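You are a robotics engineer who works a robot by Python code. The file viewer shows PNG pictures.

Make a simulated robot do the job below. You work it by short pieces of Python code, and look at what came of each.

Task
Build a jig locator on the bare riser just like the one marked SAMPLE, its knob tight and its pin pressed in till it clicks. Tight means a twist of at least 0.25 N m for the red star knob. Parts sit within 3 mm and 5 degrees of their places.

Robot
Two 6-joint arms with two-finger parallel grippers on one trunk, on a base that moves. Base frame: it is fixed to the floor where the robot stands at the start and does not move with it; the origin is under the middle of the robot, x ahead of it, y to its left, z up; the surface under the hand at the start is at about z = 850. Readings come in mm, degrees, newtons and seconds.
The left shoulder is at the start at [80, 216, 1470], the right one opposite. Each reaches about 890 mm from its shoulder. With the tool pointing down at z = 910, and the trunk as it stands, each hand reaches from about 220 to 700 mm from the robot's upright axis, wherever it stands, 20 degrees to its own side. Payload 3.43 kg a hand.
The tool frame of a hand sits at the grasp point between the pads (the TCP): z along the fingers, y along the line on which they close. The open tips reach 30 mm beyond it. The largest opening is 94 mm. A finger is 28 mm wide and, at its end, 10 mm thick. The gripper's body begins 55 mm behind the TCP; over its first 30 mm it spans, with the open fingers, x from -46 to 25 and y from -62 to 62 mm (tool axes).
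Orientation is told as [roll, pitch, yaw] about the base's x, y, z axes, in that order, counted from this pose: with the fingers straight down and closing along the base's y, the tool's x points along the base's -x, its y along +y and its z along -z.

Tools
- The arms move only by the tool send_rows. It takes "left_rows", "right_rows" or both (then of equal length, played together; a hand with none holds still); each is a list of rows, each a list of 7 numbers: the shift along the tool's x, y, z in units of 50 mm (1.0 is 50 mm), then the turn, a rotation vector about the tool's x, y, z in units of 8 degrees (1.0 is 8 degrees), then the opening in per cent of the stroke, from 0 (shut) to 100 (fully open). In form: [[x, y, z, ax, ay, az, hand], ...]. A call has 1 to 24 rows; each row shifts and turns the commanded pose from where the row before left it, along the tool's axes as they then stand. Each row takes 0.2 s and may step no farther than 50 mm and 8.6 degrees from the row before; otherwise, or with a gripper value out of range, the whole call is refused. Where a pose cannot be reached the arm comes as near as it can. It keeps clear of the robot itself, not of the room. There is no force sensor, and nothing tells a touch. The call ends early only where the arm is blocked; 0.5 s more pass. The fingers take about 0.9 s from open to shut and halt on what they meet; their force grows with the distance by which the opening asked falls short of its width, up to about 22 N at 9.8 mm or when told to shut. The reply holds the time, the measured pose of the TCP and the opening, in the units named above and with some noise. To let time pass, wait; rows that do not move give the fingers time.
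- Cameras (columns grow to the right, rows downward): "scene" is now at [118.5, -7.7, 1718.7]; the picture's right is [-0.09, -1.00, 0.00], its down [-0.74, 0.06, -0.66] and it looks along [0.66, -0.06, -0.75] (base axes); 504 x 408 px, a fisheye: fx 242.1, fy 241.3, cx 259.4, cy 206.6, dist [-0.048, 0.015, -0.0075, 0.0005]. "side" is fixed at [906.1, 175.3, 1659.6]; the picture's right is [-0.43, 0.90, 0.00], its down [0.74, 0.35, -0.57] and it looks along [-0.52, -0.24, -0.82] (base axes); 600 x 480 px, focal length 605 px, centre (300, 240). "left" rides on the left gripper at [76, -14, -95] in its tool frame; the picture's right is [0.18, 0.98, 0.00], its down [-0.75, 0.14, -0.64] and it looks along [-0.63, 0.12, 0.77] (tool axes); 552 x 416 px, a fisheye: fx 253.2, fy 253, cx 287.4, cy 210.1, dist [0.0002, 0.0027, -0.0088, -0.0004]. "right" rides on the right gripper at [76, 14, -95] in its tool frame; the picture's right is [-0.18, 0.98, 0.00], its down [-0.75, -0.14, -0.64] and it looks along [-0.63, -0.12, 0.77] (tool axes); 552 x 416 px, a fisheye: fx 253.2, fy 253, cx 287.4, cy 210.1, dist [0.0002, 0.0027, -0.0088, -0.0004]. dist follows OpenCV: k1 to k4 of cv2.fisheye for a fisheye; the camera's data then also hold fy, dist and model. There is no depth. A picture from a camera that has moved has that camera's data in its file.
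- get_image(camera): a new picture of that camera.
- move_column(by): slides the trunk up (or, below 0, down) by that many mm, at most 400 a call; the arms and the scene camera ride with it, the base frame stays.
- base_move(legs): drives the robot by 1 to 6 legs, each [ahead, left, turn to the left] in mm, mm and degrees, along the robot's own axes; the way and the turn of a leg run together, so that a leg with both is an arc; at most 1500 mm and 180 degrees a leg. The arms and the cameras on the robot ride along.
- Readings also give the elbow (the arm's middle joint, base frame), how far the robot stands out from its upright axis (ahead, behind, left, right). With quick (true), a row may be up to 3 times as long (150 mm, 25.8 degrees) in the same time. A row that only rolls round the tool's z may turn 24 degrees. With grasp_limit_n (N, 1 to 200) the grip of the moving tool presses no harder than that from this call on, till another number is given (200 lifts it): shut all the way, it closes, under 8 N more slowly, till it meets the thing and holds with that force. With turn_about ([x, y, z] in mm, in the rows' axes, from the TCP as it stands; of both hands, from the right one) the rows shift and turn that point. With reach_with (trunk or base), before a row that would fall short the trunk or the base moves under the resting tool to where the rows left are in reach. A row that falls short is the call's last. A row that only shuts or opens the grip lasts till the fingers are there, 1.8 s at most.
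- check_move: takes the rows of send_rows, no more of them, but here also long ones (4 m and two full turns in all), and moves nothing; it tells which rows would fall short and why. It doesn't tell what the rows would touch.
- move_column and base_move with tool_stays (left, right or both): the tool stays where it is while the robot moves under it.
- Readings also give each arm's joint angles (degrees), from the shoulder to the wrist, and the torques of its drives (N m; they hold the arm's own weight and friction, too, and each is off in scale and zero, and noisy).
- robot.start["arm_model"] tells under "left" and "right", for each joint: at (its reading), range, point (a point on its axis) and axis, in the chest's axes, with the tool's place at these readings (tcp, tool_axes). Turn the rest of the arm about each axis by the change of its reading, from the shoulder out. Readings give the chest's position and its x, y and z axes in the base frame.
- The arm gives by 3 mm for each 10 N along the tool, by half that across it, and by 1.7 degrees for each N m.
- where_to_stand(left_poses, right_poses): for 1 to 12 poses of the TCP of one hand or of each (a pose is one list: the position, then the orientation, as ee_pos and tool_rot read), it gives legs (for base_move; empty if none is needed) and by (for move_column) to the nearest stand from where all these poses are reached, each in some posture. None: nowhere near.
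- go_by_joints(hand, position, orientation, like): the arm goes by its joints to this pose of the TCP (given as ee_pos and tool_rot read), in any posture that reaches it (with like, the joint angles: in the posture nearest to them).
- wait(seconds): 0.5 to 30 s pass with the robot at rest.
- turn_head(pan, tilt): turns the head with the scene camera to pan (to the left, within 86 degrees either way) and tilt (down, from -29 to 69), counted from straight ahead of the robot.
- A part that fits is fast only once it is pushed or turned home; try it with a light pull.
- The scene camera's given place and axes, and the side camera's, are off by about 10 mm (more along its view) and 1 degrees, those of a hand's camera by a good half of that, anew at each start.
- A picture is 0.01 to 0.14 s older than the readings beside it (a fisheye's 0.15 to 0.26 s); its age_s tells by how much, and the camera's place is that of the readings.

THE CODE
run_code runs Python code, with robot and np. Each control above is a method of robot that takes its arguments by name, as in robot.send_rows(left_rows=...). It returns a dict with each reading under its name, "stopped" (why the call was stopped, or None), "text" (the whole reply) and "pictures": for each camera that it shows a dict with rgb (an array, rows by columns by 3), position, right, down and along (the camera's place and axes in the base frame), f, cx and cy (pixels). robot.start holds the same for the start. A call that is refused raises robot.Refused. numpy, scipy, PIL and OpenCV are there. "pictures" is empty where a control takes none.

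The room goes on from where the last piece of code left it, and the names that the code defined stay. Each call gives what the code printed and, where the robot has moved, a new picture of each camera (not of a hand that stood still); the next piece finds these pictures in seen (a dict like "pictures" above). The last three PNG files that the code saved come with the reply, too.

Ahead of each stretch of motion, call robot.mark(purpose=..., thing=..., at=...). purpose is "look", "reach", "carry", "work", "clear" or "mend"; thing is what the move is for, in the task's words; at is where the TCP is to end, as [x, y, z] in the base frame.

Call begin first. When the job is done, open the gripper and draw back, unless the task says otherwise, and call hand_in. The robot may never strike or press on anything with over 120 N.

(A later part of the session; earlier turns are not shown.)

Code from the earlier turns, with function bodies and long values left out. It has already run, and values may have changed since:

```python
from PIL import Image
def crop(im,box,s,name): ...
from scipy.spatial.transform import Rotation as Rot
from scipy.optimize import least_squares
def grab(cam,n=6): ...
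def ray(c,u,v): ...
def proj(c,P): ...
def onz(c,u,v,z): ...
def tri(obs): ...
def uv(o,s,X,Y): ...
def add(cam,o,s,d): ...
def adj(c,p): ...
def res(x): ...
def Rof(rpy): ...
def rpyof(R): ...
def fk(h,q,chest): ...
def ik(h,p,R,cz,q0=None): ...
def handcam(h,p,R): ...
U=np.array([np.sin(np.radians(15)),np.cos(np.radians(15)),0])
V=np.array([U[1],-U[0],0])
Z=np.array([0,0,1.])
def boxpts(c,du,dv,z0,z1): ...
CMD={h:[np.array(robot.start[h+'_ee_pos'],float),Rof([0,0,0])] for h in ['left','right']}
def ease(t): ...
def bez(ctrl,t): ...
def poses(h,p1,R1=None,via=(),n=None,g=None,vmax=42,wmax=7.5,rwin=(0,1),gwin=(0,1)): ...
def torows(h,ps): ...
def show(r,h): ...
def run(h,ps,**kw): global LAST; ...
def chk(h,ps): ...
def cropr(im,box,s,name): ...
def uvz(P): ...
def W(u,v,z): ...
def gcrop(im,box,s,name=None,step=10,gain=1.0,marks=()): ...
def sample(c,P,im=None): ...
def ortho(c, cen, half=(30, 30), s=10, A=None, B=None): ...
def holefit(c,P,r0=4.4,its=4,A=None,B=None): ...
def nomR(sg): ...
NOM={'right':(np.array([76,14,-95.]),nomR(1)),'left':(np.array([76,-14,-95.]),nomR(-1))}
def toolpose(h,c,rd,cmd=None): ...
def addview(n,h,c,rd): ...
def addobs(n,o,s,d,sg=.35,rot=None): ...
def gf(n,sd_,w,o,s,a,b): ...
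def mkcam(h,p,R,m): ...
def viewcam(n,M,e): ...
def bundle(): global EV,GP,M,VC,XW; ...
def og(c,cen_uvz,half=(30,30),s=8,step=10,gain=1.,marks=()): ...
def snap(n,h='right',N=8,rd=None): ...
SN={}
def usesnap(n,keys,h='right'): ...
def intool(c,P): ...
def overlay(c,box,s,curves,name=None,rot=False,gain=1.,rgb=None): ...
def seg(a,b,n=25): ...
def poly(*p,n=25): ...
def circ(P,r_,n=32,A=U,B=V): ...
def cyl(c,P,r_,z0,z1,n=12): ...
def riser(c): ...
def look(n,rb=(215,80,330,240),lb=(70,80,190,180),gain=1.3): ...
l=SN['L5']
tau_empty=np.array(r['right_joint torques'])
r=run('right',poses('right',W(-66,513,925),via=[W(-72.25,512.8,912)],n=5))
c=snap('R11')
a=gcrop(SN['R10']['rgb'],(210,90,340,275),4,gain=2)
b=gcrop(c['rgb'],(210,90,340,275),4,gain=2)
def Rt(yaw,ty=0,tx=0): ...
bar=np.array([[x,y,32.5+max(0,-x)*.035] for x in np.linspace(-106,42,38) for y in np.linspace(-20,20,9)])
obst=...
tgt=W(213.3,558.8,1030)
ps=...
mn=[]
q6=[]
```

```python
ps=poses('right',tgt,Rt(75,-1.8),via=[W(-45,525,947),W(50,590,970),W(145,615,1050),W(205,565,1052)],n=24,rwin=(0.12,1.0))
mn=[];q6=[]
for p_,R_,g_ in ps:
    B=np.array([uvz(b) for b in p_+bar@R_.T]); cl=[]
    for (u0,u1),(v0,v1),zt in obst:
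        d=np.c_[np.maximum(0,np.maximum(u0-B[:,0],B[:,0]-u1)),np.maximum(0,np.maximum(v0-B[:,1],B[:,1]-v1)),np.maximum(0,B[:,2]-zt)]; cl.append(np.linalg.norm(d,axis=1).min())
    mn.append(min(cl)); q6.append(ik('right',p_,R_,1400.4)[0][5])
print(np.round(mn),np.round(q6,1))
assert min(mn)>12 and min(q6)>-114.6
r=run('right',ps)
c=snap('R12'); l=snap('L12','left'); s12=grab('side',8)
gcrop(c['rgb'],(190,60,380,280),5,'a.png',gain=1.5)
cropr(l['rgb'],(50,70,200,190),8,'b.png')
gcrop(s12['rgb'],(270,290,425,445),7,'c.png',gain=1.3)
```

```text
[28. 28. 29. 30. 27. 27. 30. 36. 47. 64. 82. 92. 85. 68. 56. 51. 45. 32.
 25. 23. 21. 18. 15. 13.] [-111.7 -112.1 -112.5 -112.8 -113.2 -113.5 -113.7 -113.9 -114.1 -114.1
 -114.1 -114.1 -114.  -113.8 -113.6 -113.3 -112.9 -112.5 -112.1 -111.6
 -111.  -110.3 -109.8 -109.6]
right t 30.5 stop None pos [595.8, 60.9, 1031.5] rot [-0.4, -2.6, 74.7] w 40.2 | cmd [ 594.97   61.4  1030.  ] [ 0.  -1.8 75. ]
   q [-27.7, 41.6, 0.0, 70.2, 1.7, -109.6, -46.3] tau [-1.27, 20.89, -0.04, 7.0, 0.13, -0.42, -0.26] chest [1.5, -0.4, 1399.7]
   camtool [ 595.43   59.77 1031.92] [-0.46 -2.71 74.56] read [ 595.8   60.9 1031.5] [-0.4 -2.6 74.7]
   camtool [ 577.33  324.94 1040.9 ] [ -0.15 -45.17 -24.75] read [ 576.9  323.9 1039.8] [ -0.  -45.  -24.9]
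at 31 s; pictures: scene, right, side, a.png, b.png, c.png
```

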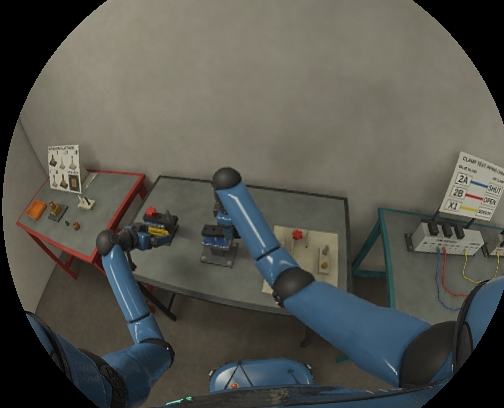

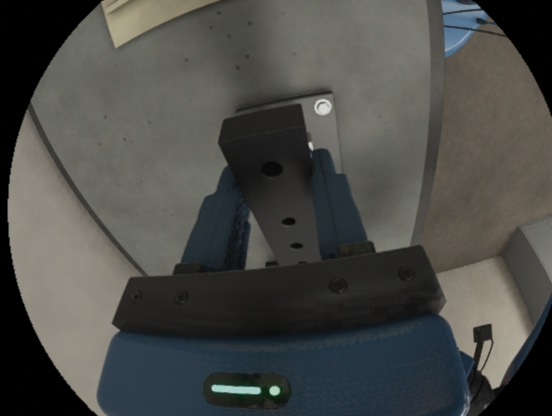

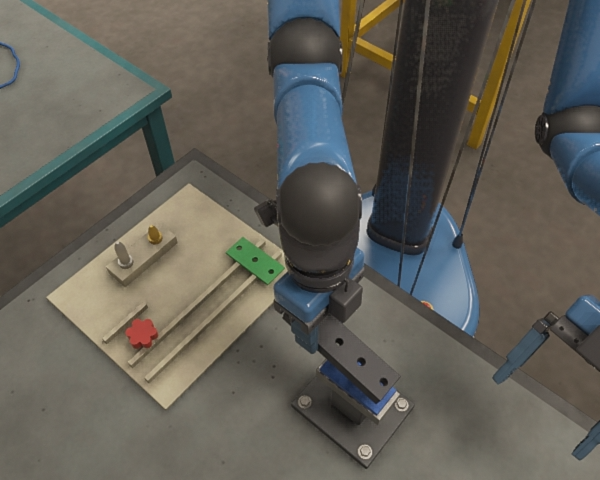

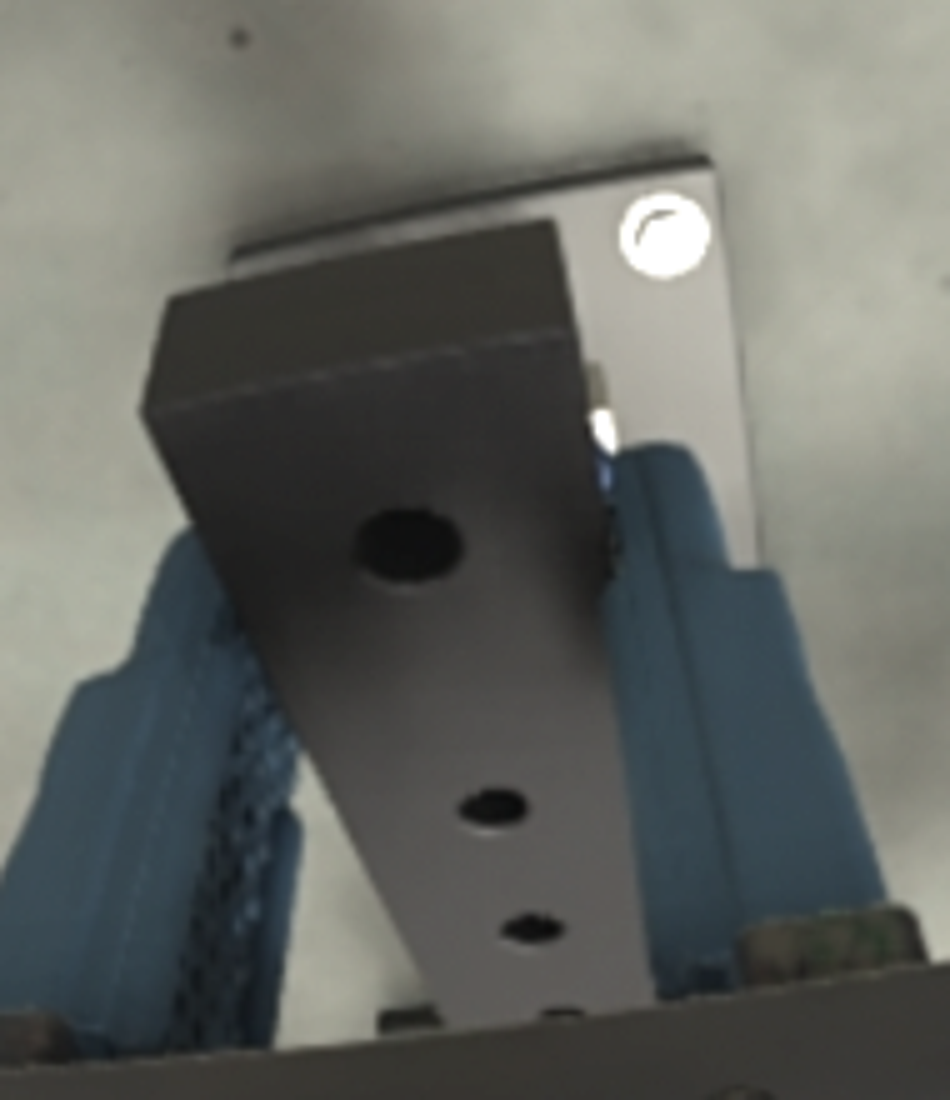

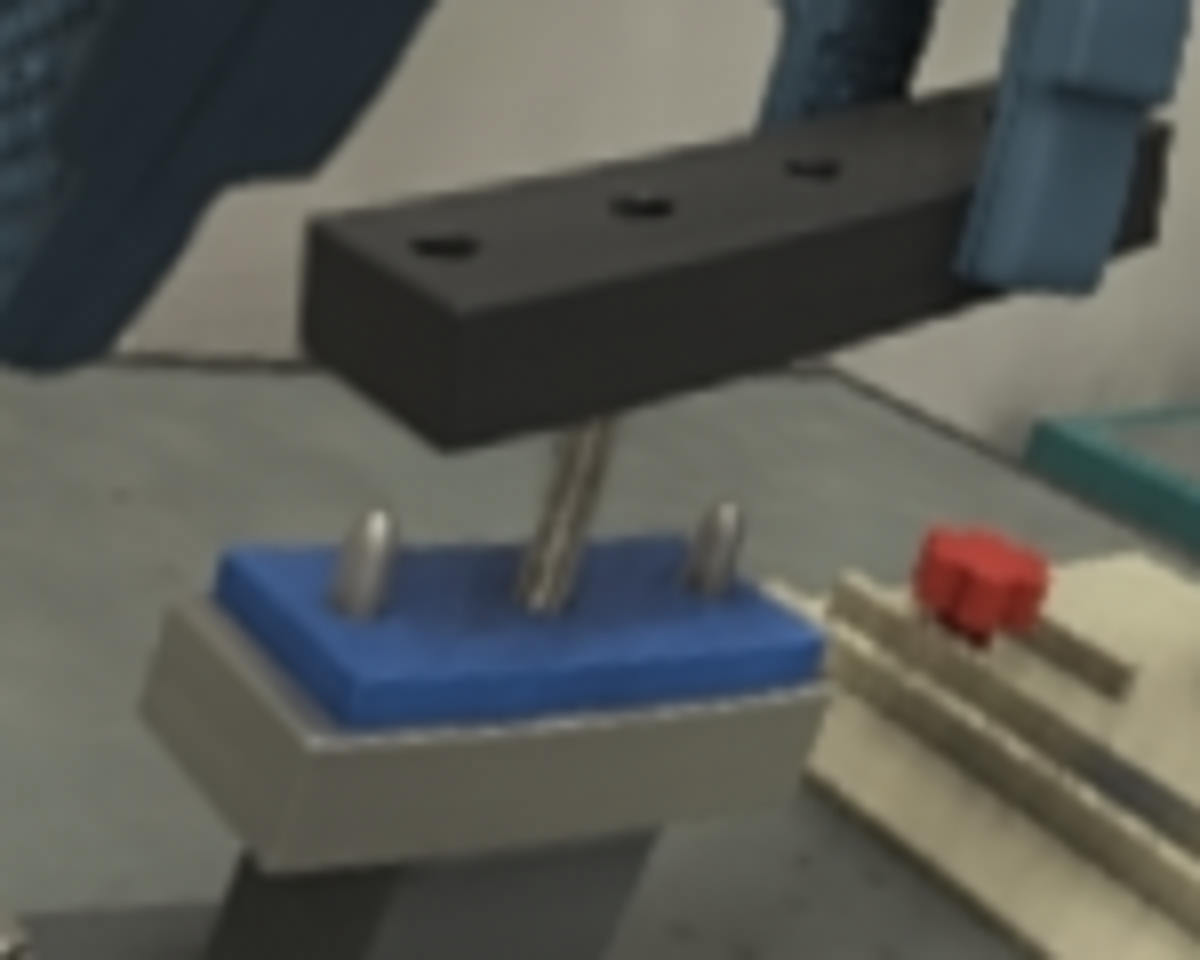

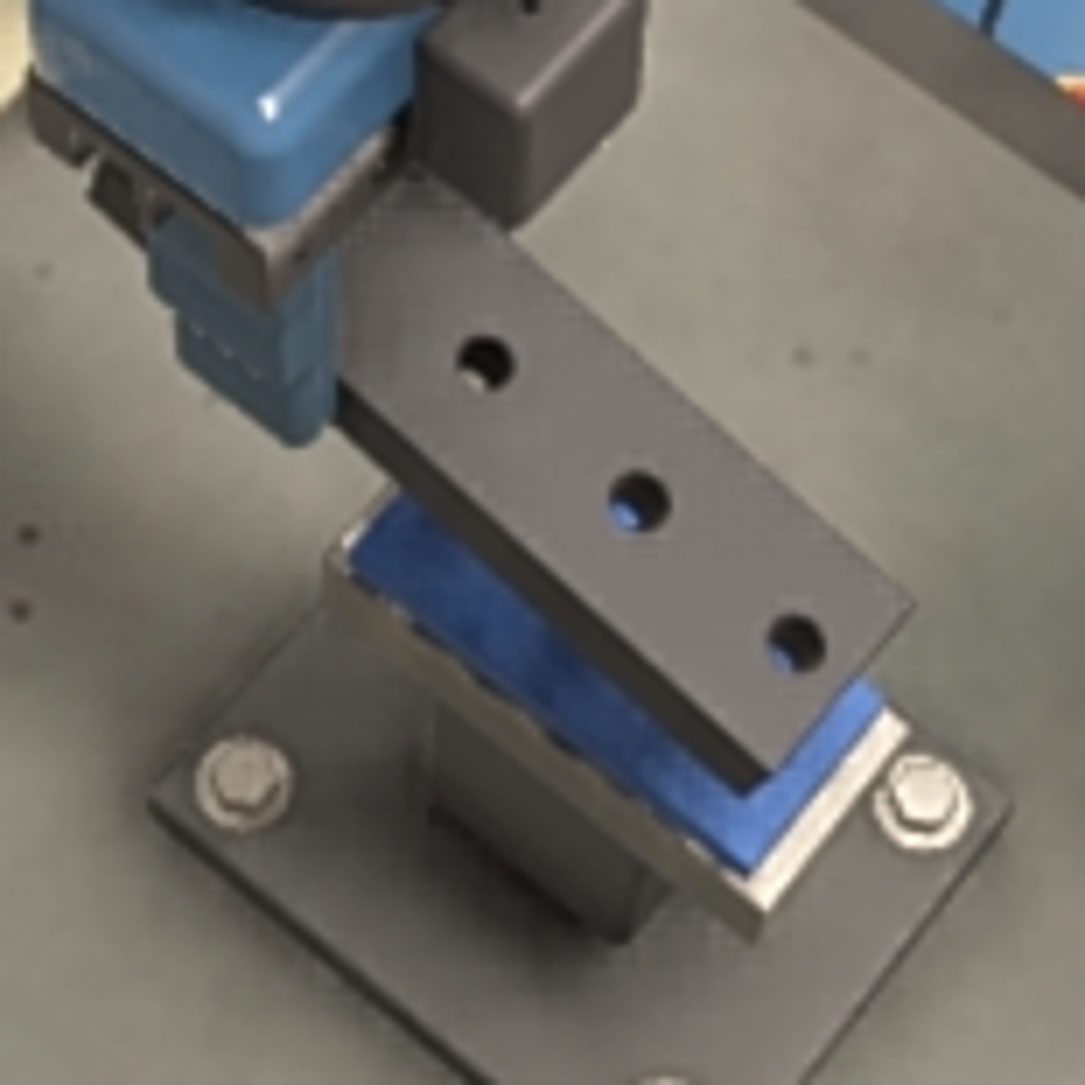

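```python
BP=dict(K1=(-81.9,0,0),K2=(-34.1,0,0),K3=(0,0,0),K4=(34.1,0,0))
for a,s_ in [('p',44.7),('m',-103.3)]:
    for b,t_ in [('p',19.7),('m',-19.7)]:
        BP['t'+a+b]=(s_,t_,0); BP['b'+a+b]=(s_,t_,-20)
B0=np.c_[U,-V,-Z]; B0=np.c_[U,V,Z]   # bar axes s,t,h
def barpts(x,ks):
    Rb=Rot.from_rotvec(np.radians(x[3]*U+x[4]*V+x[5]*Z)).as_matrix()@B0
    return W(*x[:3])+np.array([BP[k] if isinstance(k,str) else k for k in ks],float)@Rb.T
def px(o,s,d,rot=None):
    return {k:uv(o,s,*( (rot[0]*s-1-a,rot[1]*s-1-b) if rot else (a,b))) for k,(a,b) in d.items()}
def fitbar(views,x0,verbose=True):
    # views: list of (camera, obs, sigma of its own pose (mm,deg) or None)
    def camof(c,e):
        q=dict(c); Rr=Rot.from_rotvec(np.radians(e[3:])).as_matrix()
        q['position']=c['position']+e[:3]
        for k in('right','down','along'): q[k]=Rr@c[k]
        return q
    def f(x,vb=False):
        r=[]
        for i,(c,o,sg) in enumerate(views):
            e=x[6+6*i:12+6*i]; r.append(e/np.r_[[sg[0]]*3,[sg[1]]*3]); cc=camof(c,e); ks=list(o)
            P=np.array([barpts(x,[k[1:]])[0] if k[0]=='_' else XW[k] for k in ks]); d=proj(cc,P)-np.array([o[k] for k in ks]); r.append(d.ravel()/.35)
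            if vb: print(e,{k:dd.round(1).tolist() for k,dd in zip(ks,d)})
        return np.concatenate(r)
    s=least_squares(f,np.r_[x0,np.zeros(6*len(views))],loss='soft_l1',f_scale=2); f(s.x,verbose)
    return s.x[:6],[camof(c,s.x[6+6*i:12+6*i]) for i,(c,o,sg) in enumerate(views)]
sdc=dict(VC['side']); sdc['rgb']=s12['rgb']; lc=dict(VC['L5']); lc['rgb']=SN['L12']['rgb']
vs=[(sdc,px((270,290),7,dict(_K2=(485,362),_K3=(638,501),_K4=(796,644),_tpm=(915,603),_tpp=(770,773),_bpp=(743,797))),(.01,.001)),
    (lc,px((50,70),8,dict(_K4=(444,246),_K3=(643,207),_K2=(812,168),_tpp=(309,220),_tpm=(462,316),_bpm=(448,452),_bpp=(300,349),_tmm=(1172,123),_bmm=(1157,240),T2=(311,742),T1=(828,687),D2t=(379,511),D1t=(729,503),T3=(174,598)),rot=(150,120)),(.5,.05)),
    (SN['R12'],px((190,60),5,dict(_K1=(410,547),_K2=(493,807),_K3=(533,928),_tmm=(574,332),_tmp=(143,412),_bmm=(552,220),_bmp=(168,300),RA=(665,237))),(.7,.15))]
xb,cs=fitbar(vs,[275,559,1004,0,0,0]); print(xb)
for k in [(0,0,0),(0,0,-20),(34.1,0,-20),(-34.1,0,-20),(-61.5,0,-10)]: print(k,uvz(barpts(xb,[k])[0]))
c=cs[2]; Rtool=np.c_[c['right'],c['down'],c['along']]@(NOM['right'][1]@Rot.from_rotvec(np.radians(M['right'][3:])).as_matrix()).T; ptool=c['position']-Rtool@(NOM['right'][0]+M['right'][:3])
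print('tool',uvz(ptool),rpyof(Rtool)); print([Rtool.T@(barpts(xb,[k])[0]-ptool) for k in [(-61.5,0,0),(-61.5,0,-10),(-61.5,0,-20),(0,0,-20)]])
```

```text
[-0. -0.  0. -0.  0.  0.] {'_K2': [-0.3, -0.4], '_K3': [-0.1, -0.4], '_K4': [-0.1, -0.5], '_tpm': [-0.0, -0.5], '_tpp': [0.4, 0.1], '_bpp': [-0.5, 0.5]}
[ 0.38  0.31 -0.21  0.03 -0.    0.03] {'_K4': [-0.3, -0.1], '_K3': [-0.1, 0.1], '_K2': [-0.1, 0.1], '_tpp': [0.4, 0.6], '_tpm': [-0.0, 0.8], '_bpm': [0.3, -1.3], '_bpp': [0.3, -0.4], '_tmm': [0.3, -0.1], '_bmm': [0.6, -1.0], 'T2': [-0.1, -0.1], 'T1': [-0.2, -0.5], 'D2t': [-0.3, 0.3], 'D1t': [-0.2, 0.7], 'T3': [0.0, 0.1]}
[ 0.12  0.51  0.86 -0.18  0.05 -0.04] {'_K1': [-0.7, -0.6], '_K2': [-0.0, -0.2], '_K3': [0.0, -0.1], '_tmm': [0.4, 0.4], '_tmp': [-0.5, 1.8], '_bmm': [0.5, -0.1], '_bmp': [0.3, -0.2], 'RA': [-0.1, -0.2]}
[ 275.56  560.19 1005.57   -0.39  -11.94   -0.4 ]
(0, 0, 0) [ 275.56  560.19 1005.57]
(0, 0, -20) [271.42 560.31 986.  ]
(34.1, 0, -20) [304.78 560.57 978.95]
(-34.1, 0, -20) [238.06 560.05 993.06]
(-61.5, 0, -10) [ 213.32  559.78 1008.51]
tool [ 212.63  559.73 1032.3 ] [-0.42 -2.47 74.59]
[array([-2.15,  0.14, 14.11]), array([ 0.34,  0.13, 23.8 ]), array([ 2.82,  0.13, 33.48]), array([-56.74,   0.2 ,  48.79])]
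at 31 s; pictures: none, as the robot has not moved
```

```python
robot.mark(purpose='mend',thing='black locator bar',at=list(W(214.2,558.7,1015)))
r=run('right',poses('right',W(214.2,558.7,1015),Rt(75.1,0),n=8))
def look3(n):
    global s_last
    c=snap('R'+n); l=snap('L'+n,'left'); s_last=grab('side',8)
    gcrop(c['rgb'],(190,60,380,280),5,'a.png',gain=1.5)
    cropr(l['rgb'],(50,70,200,190),8,'b.png')
    gcrop(s_last['rgb'],(270,290,425,445),7,'c.png',gain=1.3)
look3('13')
```

```text
right t 32.5 stop None pos [596.4, 62.4, 1013.9] rot [0.0, -0.4, 75.3] w 40.1 | cmd [ 595.1   62.3 1015. ] [ 0.   0.  75.1]
   q [-28.3, 41.9, 0.0, 66.2, 0.2, -107.8, -46.9] tau [0.72, 25.35, -0.31, 9.08, -0.29, -0.23, -0.08] chest [0.9, 1.7, 1399.0]
   camtool [ 595.9    61.   1012.02] [-0.08 -0.38 75.07] read [ 596.4   62.4 1013.9] [ 0.  -0.4 75.3]
   camtool [ 577.15  326.32 1039.84] [ -0.15 -45.05 -24.67] read [ 575.5  327.1 1039.2] [ -0.1 -45.  -24.8]
at 33 s; pictures: scene, right, side, a.png, b.png, c.png
```

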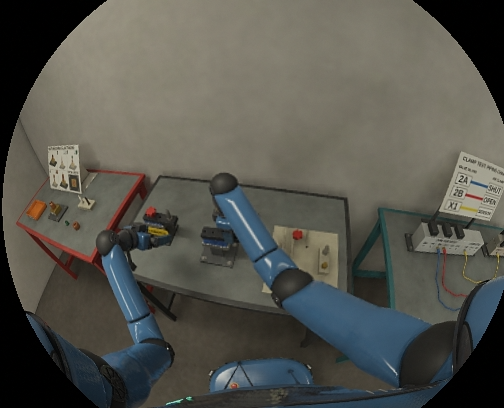

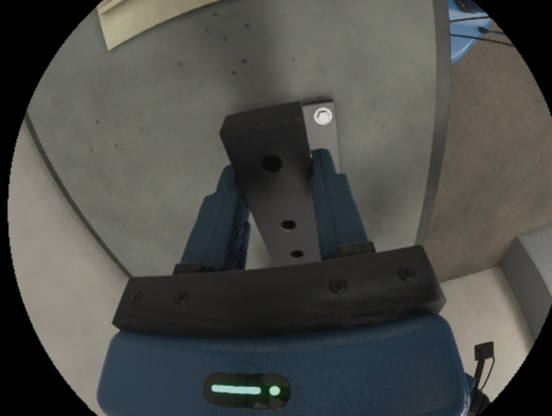

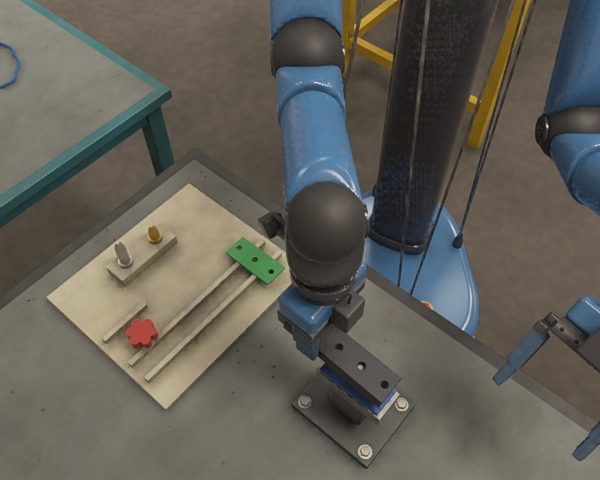

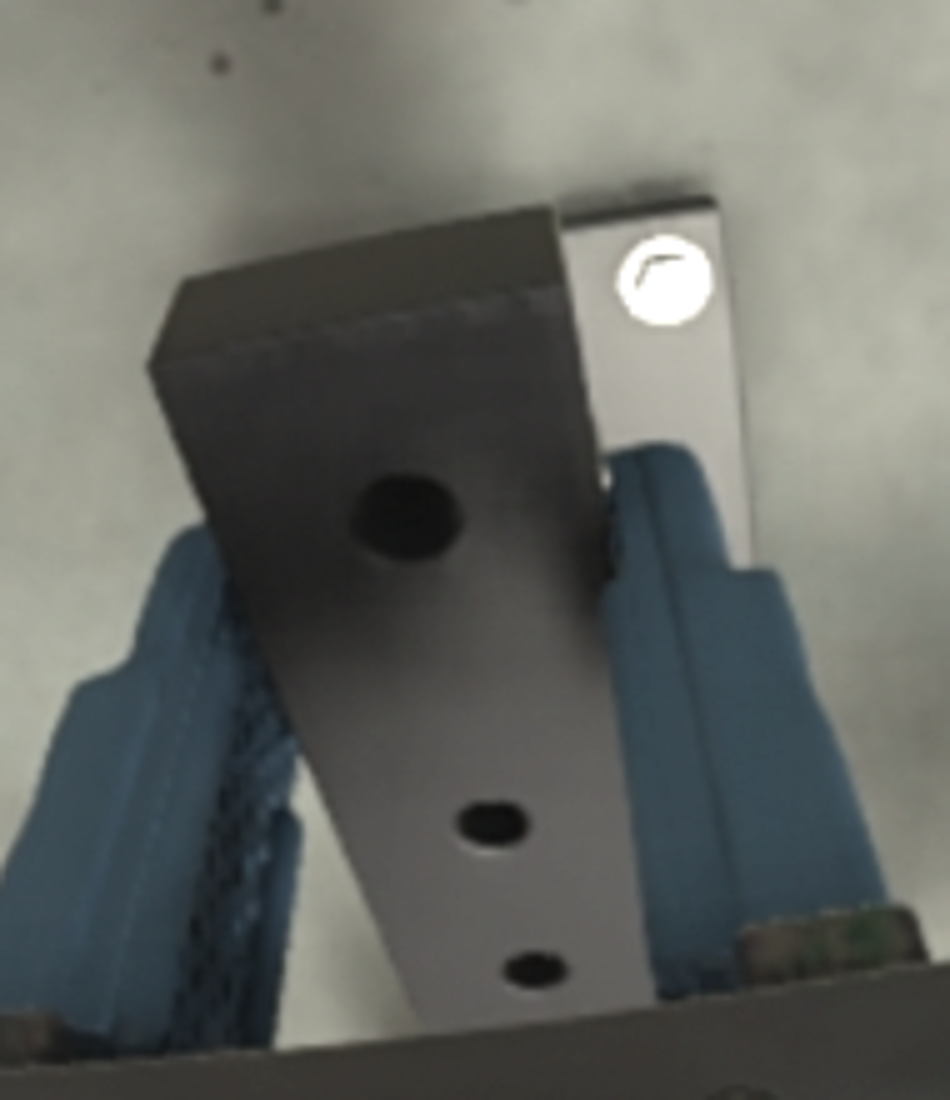

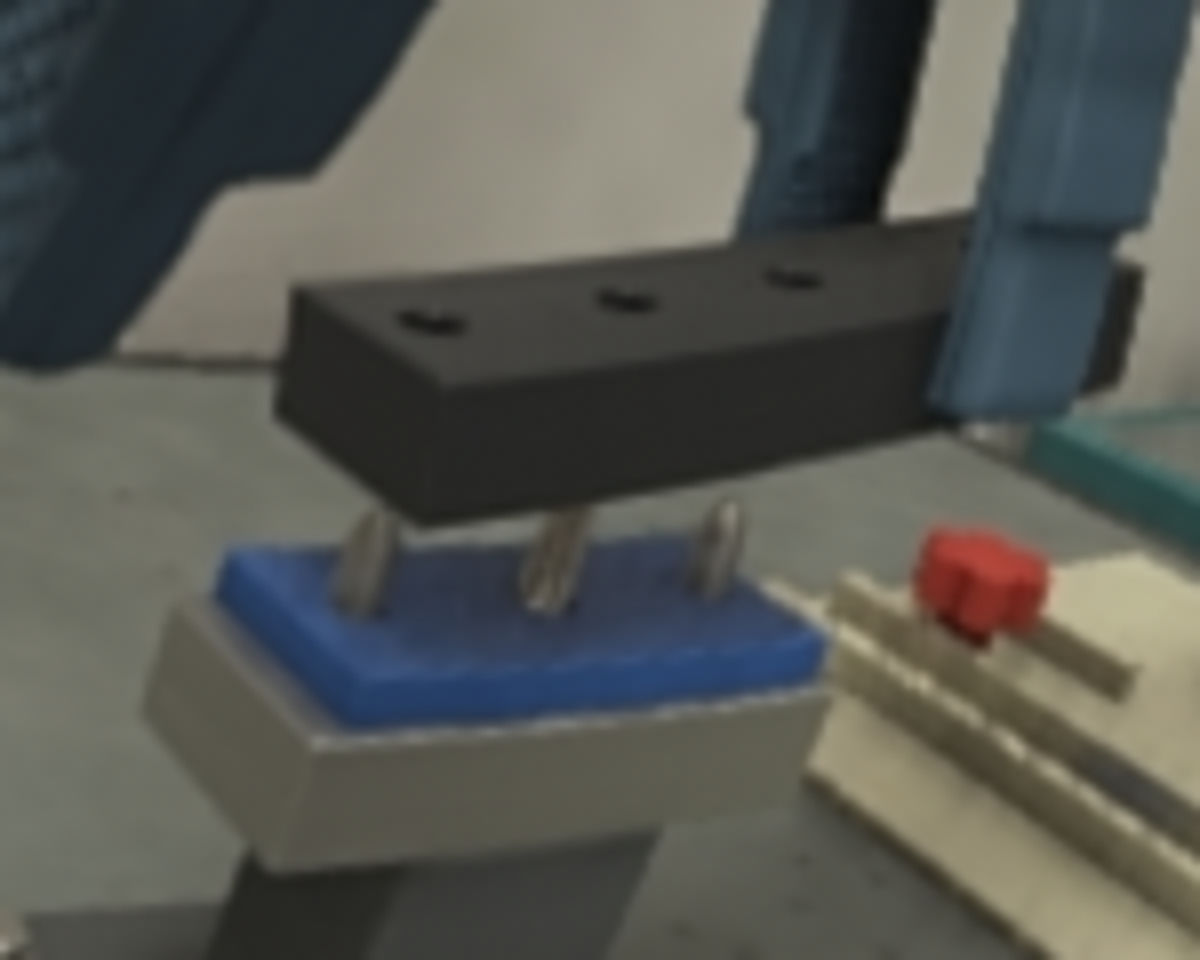

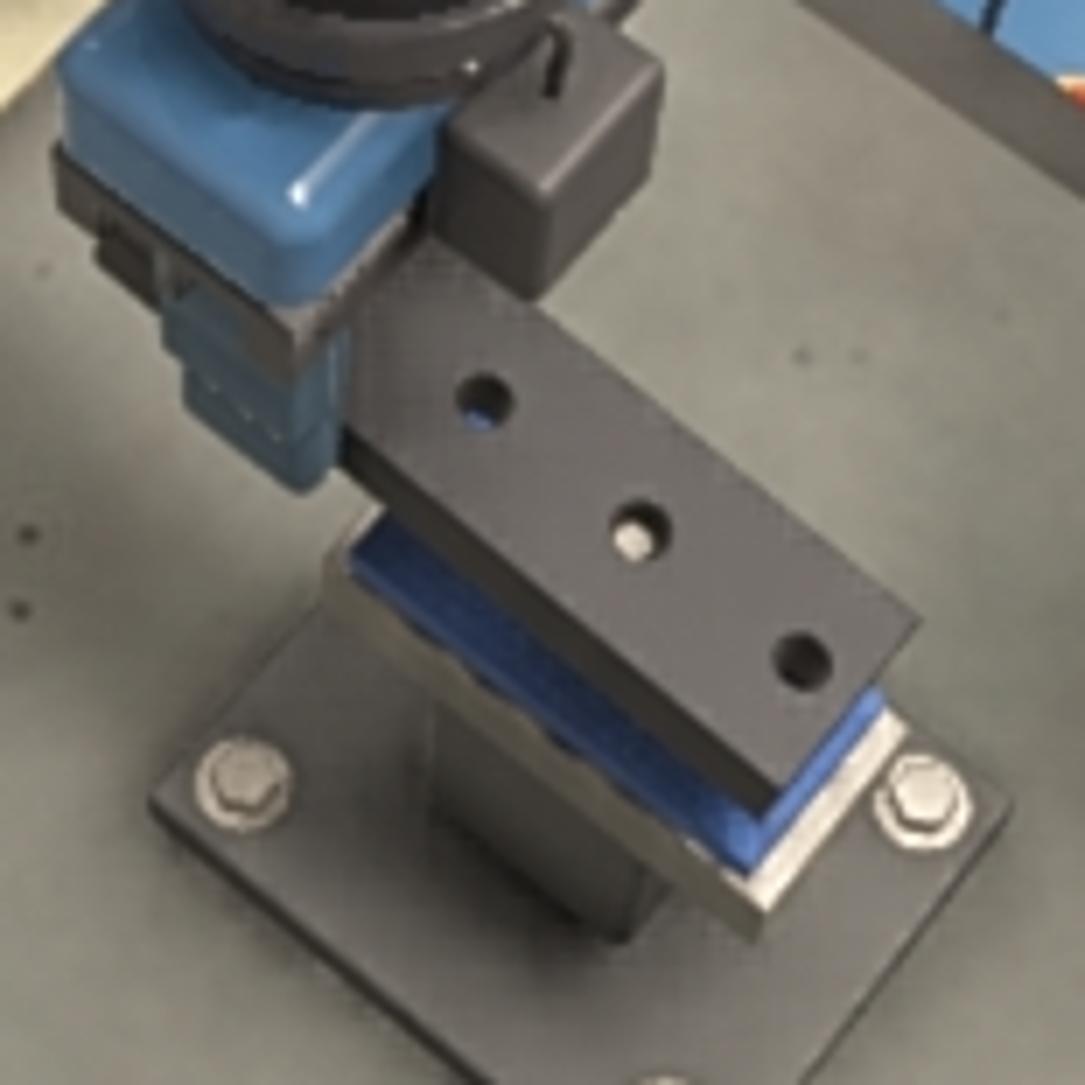

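```python
def toolof(c):
    Rtool=np.c_[c['right'],c['down'],c['along']]@(NOM['right'][1]@Rot.from_rotvec(np.radians(M['right'][3:])).as_matrix()).T
    return c['position']-Rtool@(NOM['right'][0]+M['right'][:3]),Rtool
vs=[(sdc,px((270,290),7,dict(_K2=(484,400),_K3=(639,531),_K4=(802,662),_tpm=(922,621),_tpp=(774,788),_bpp=(758,822))),(.01,.001)),
    (lc,px((50,70),8,dict(_K4=(432,322),_K3=(627,301),_K2=(793,279),_tpp=(293,288),_tpm=(444,387),_bpm=(421,528),_bpp=(273,415),_tmm=(1146,268),_bmm=(1119,383),T2=(316,743),T1=(830,689),D2t=(381,512),D1t=(731,503),T3=(176,599)),rot=(150,120)),(.7,.05)),
    (SN['R13'],px((190,60),5,dict(_K1=(408,518),_K2=(493,825),_K3=(535,971),_tmm=(566,285),_tmp=(148,364),_bmm=(553,206),_bmp=(184,280),RA=(665,283))),(.7,.15))]
xb,cs=fitbar(vs,xb); print(xb)
for k in [(0,0,0),(0,0,-20),(34.1,0,-20),(-34.1,0,-20),(-61.5,0,-10)]: print(k,uvz(barpts(xb,[k])[0]))
ptool,Rtool=toolof(cs[2])
print('tool',uvz(ptool),rpyof(Rtool)); print([Rtool.T@(barpts(xb,[k])[0]-ptool) for k in [(-61.5,0,0),(-61.5,0,-10),(-61.5,0,-20),(0,0,-20)]])
```

```text
[-0. -0.  0. -0.  0.  0.] {'_K2': [-0.1, -0.6], '_K3': [0.1, -0.7], '_K4': [-0.2, -0.3], '_tpm': [-0.2, -0.7], '_tpp': [0.9, 0.4], '_bpp': [-0.1, 0.2]}
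[ 0.64  0.8  -0.08  0.02 -0.01  0.03] {'_K4': [0.1, 0.0], '_K3': [0.2, 0.1], '_K2': [0.0, 0.1], '_tpp': [0.2, 0.8], '_tpm': [-0.4, 0.8], '_bpm': [0.4, -0.7], '_bpp': [0.3, -0.6], '_tmm': [0.3, 0.1], '_bmm': [0.3, -0.9], 'T2': [0.1, -0.2], 'T1': [-0.2, -0.4], 'D2t': [-0.4, 0.2], 'D1t': [-0.2, 0.5], 'T3': [-0.1, 0.1]}
[-0.3   0.9   0.39  0.06  0.25 -0.14] {'_K1': [-0.7, -0.7], '_K2': [-0.2, -0.5], '_K3': [-0.2, -0.1], '_tmm': [1.0, 0.5], '_tmp': [-0.3, 1.5], '_bmm': [0.5, -0.2], '_bmp': [-0.1, -0.1], 'RA': [0.4, 0.3]}
[276.29 558.82 992.87   0.52  -6.4   -0.09]
(0, 0, 0) [276.29 558.82 992.87]
(0, 0, -20) [274.06 558.64 972.99]
(34.1, 0, -20) [307.95 558.68 969.19]
(-34.1, 0, -20) [240.18 558.6  976.79]
(-61.5, 0, -10) [214.06 558.66 989.79]
tool [ 214.63  559.08 1013.25] [ 0.22 -0.38 75.05]
[array([-0.46,  0.28, 13.54]), array([ 0.72,  0.34, 23.47]), array([ 1.91,  0.39, 33.4 ]), array([-59.16,   0.24,  40.66])]
at 33 s; pictures: none, as the robot has not moved
```

```python
Rl=Rt(75.05,-6.8); off=np.array([-59.16,0.24,40.66])
def k3(z): return W(275.2,558.7,z)-Rl@off
print(uvz(k3(968)),uvz(k3(947.3)))
robot.mark(purpose='carry',thing='black locator bar',at=list(k3(947.3)))
p0,Ra=CMD['right']; k0=p0+Ra@off
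ps=[]
zs=[974,972.5,970.5,968,965,962,959,956,953,950.5,948.5,947.3]
for i,z in enumerate(zs):
    t=ease(min(1,(i+1)/4)); Ri=Ra@Rot.from_rotvec(t*Rot.from_matrix(Ra.T@Rl).as_rotvec()).as_matrix()
    kk=(1-t)*k0+t*W(275.2,558.7,z); kk[2]=z
    ps.append((kk-Ri@off,Ri,0))
print([uvz(a[0]) for a in ps[:5]])
r=run('right',ps)
look3('14')
```

```text
[ 211.64  559.   1001.37] [211.64 559.   980.67]
[array([ 213.74,  558.75, 1013.56]), array([ 212.81,  558.85, 1009.58]), array([ 211.98,  558.95, 1005.04]), array([ 211.64,  559.  , 1001.37]), array([211.64, 559.  , 998.37])]
right t 35.0 stop None pos [593.9, 58.3, 982.9] rot [0.0, -7.8, 75.0] w 40.1 | cmd [594.73  59.75 980.67] [ 0.   -6.8  75.05]
   q [-26.0, 37.2, 0.0, 68.8, 6.0, -100.8, -47.6] tau [-0.83, 21.71, -0.21, 7.02, 0.11, 0.36, 0.04] chest [0.5, 0.2, 1400.6]
   camtool [594.02  57.72 982.77] [-0.07 -7.9  74.91] read [593.9  58.3 982.9] [ 0.  -7.8 75. ]
   camtool [ 577.47  326.27 1040.54] [  0.07 -45.17 -24.86] read [ 575.3  326.1 1040.3] [ -0.  -45.  -24.9]
at 35 s; pictures: scene, right, side, a.png, b.png, c.png
```

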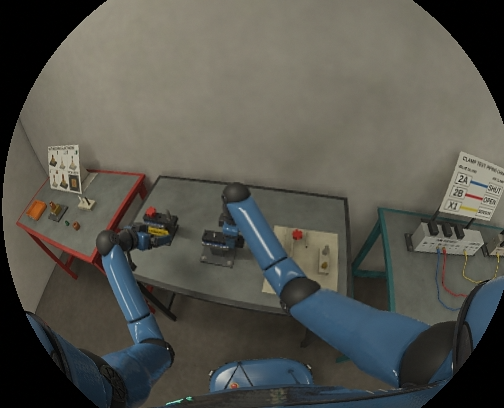

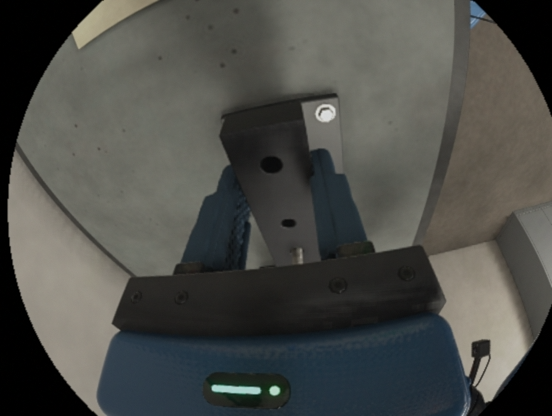

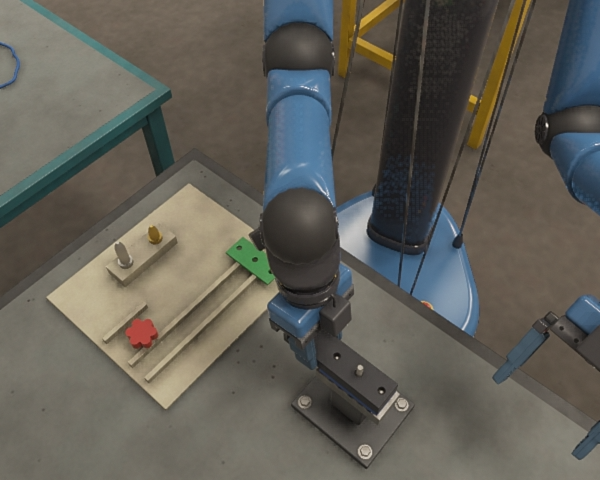

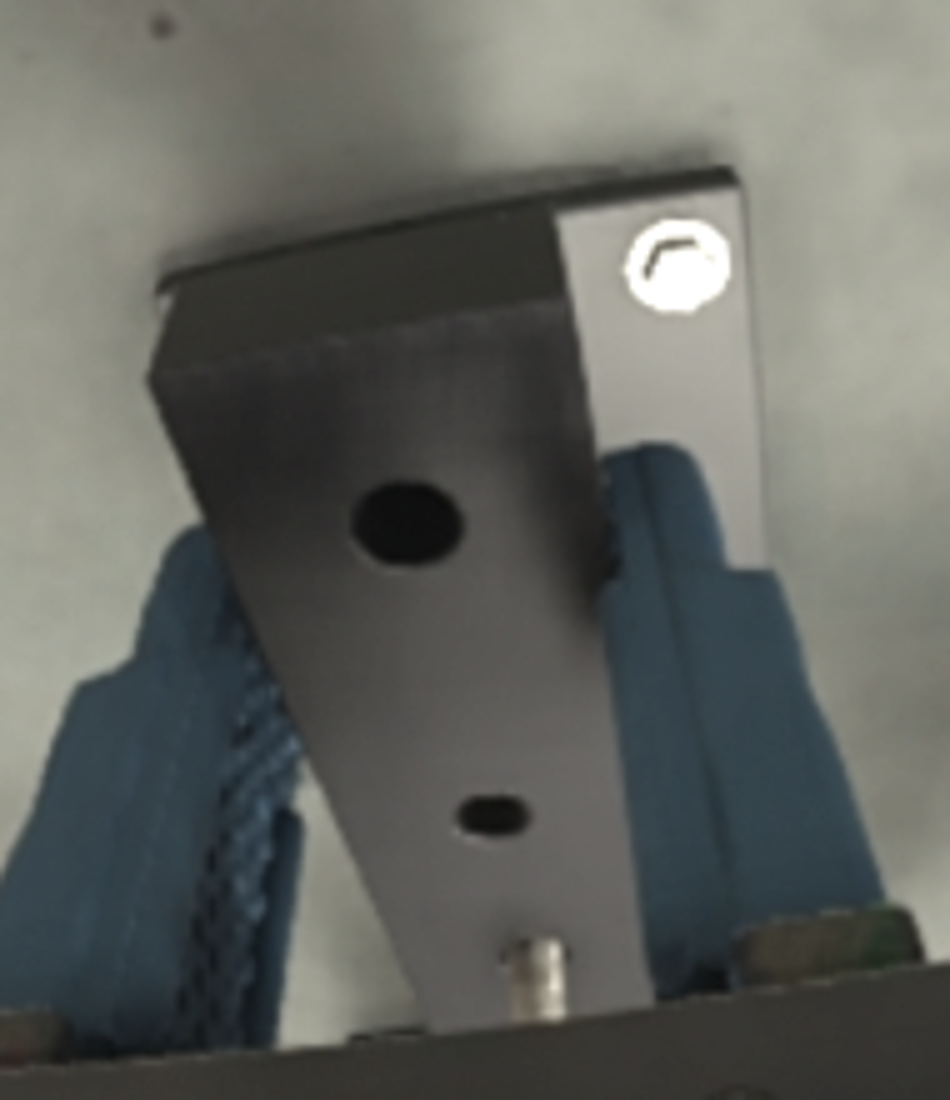

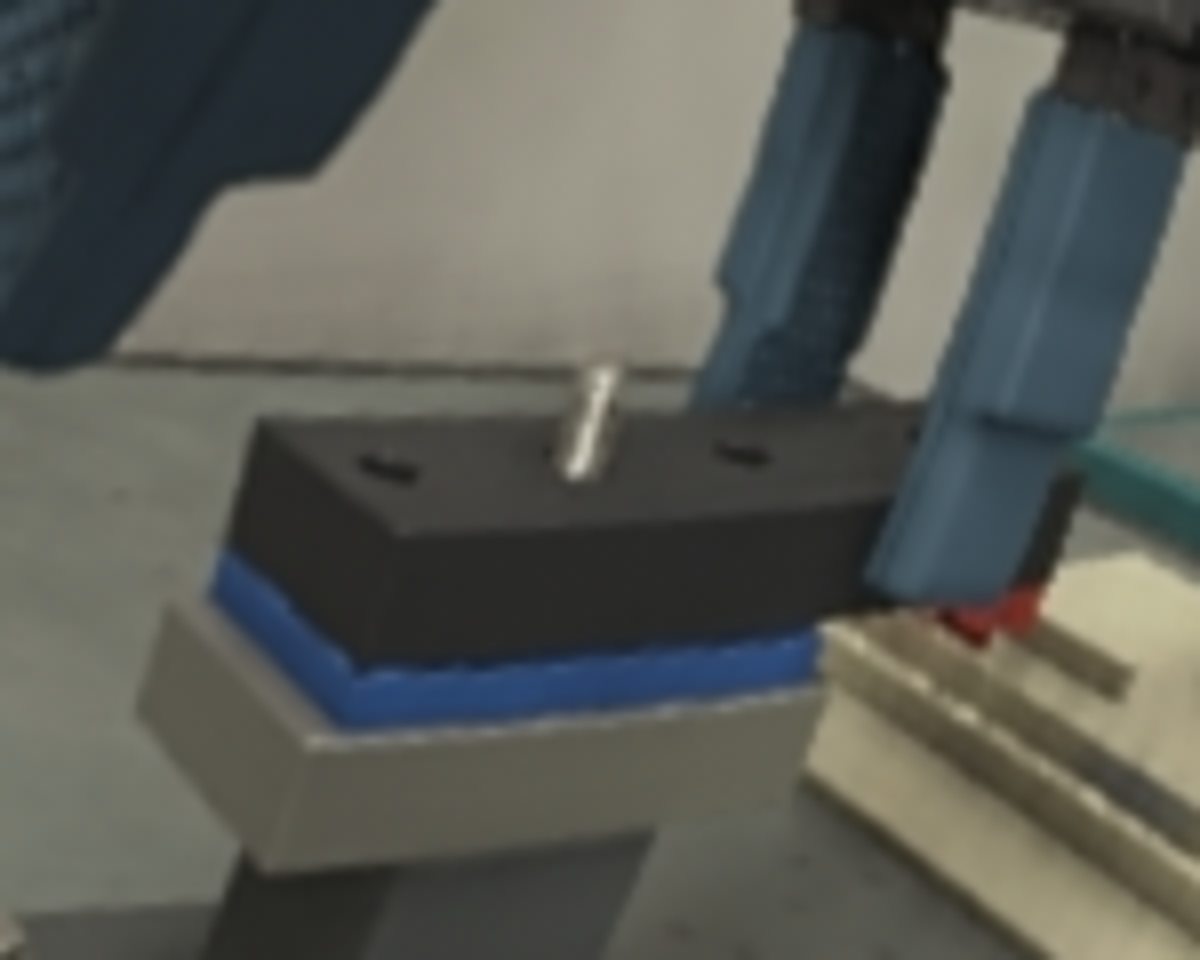

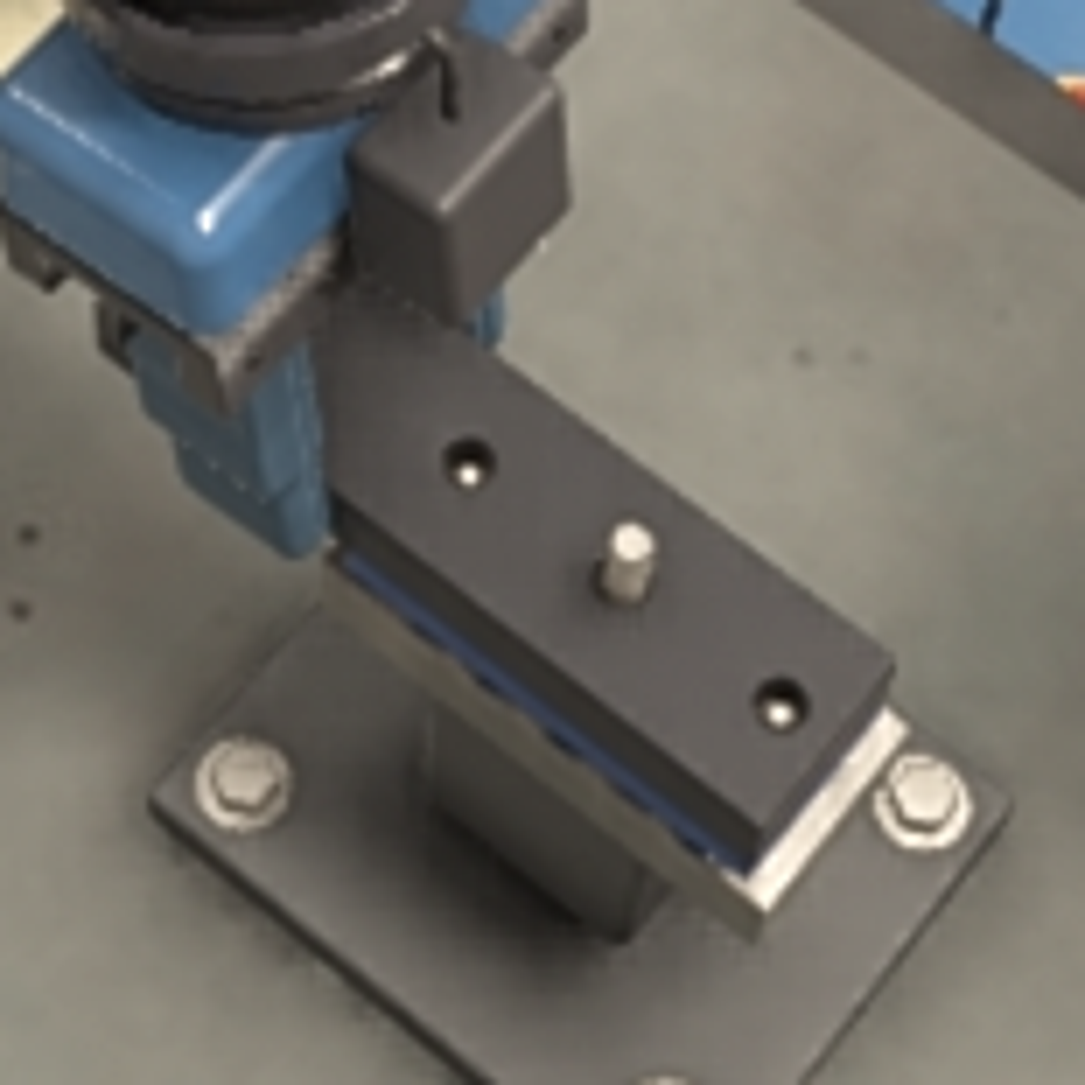

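```python
p,R=CMD['right']
robot.mark(purpose='clear',thing='black locator bar',at=list(p))
r=run('right',[(p,R,58)])
l=snap('L15','left'); c=snap('R15'); s15=grab('side',8)
tgt=W(-11.2,679.0,936)
ps=poses('right',tgt,Rt(114.5),via=[W(190,559,1020),W(120,570,1020),W(10,670,985)],n=15,rwin=(0.25,1.0))
for p_,R_,g_ in ps: print(uvz(p_),rpyof(R_).round(0),ik('right',p_,R_,1400.4)[0][5].round(0))
print(np.abs(np.array(torows('right',ps))).max(0))
robot.mark(purpose='reach',thing='red star knob',at=list(W(-11.2,679.0,903.7)))
r=run('right',ps)
c=snap('R16'); l=snap('L16','left'); s16=grab('side',8)
Image.fromarray(np.hstack([og(cc,(-10,679,888.7),(32,32),8) for cc in [c,VC['R3']]])).save('a.png')
cropr(l['rgb'],(50,70,200,190),8,'b.png')
gcrop(s16['rgb'],(270,290,425,445),7,'c.png',gain=1.3)
```

```text
right t 36.0 stop None pos [594.8, 59.7, 979.6] rot [-0.3, -6.8, 74.9] w 54.8 | cmd [594.73  59.75 980.67] [ 0.   -6.8  75.05]
   q [-26.3, 37.6, 0.0, 67.8, 5.1, -100.7, -47.5] tau [-0.61, 19.87, -0.18, 6.75, 0.05, 0.0, -0.06] chest [0.2, 0.2, 1400.5]
   camtool [ 577.28  326.38 1040.67] [  0.08 -45.18 -24.86] read [ 575.1  326.1 1040.4] [ -0.  -45.  -24.9]
   camtool [595.07  59.57 980.07] [-0.18 -6.91 74.94] read [594.8  59.7 979.6] [-0.3 -6.8 74.9]
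[209.77 559.03 983.77] [ 0. -7. 75.] -101.0
[203.17 559.53 991.49] [ 0. -7. 75.] -103.0
[ 190.24  561.88 1000.04] [ 0. -7. 75.] -105.0
[ 171.65  567.41 1005.82] [-0. -7. 75.] -107.0
[ 149.67  576.31 1007.81] [-0. -7. 76.] -109.0
[ 126.08  587.97 1006.47] [-0. -6. 79.] -110.0
[ 102.11  601.59 1002.42] [-0. -5. 83.] -110.0
[ 78.67 616.33 996.19] [-1. -5. 88.] -109.0
[ 56.54 631.3  988.23] [-1. -4. 93.] -108.0
[ 36.45 645.58 978.89] [-1. -3. 98.] -106.0
[ 19.13 658.26 968.55] [ -0.  -2. 103.] -104.0
[  5.28 668.37 957.71] [ -0.  -1. 108.] -101.0
[ -4.41 675.09 947.31] [ -0.  -1. 111.] -99.0
[ -9.67 678.26 939.2 ] [ -0.  -0. 114.] -97.0
[-11.2 679.  936. ] [  0.   0. 114.] -97.0
[ 0.52  0.24  0.21  0.04  0.11  0.65 58.  ]
right t 39.5 stop None pos [653.5, -186.1, 934.2] rot [0.1, 0.0, 114.3] w 54.8 | cmd [ 652.96 -186.56  936.  ] [  0.    0.  114.5]
   q [-2.8, 38.5, 0.0, 58.3, -0.1, -96.9, -111.4] tau [-0.53, 19.42, -0.18, 6.92, 0.0, -0.1, -0.04] chest [0.5, 0.3, 1400.5]
   camtool [ 653.83 -187.89  936.75] [  0.11  -0.06 114.11] read [ 653.5 -186.1  934.2] [  0.1   0.  114.3]
   camtool [ 577.48  326.48 1040.65] [  0.07 -45.17 -24.85] read [ 575.3  326.2 1040.4] [ -0.  -45.  -24.9]
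at 39 s; pictures: scene, right, side, a.png, b.png, c.png
```

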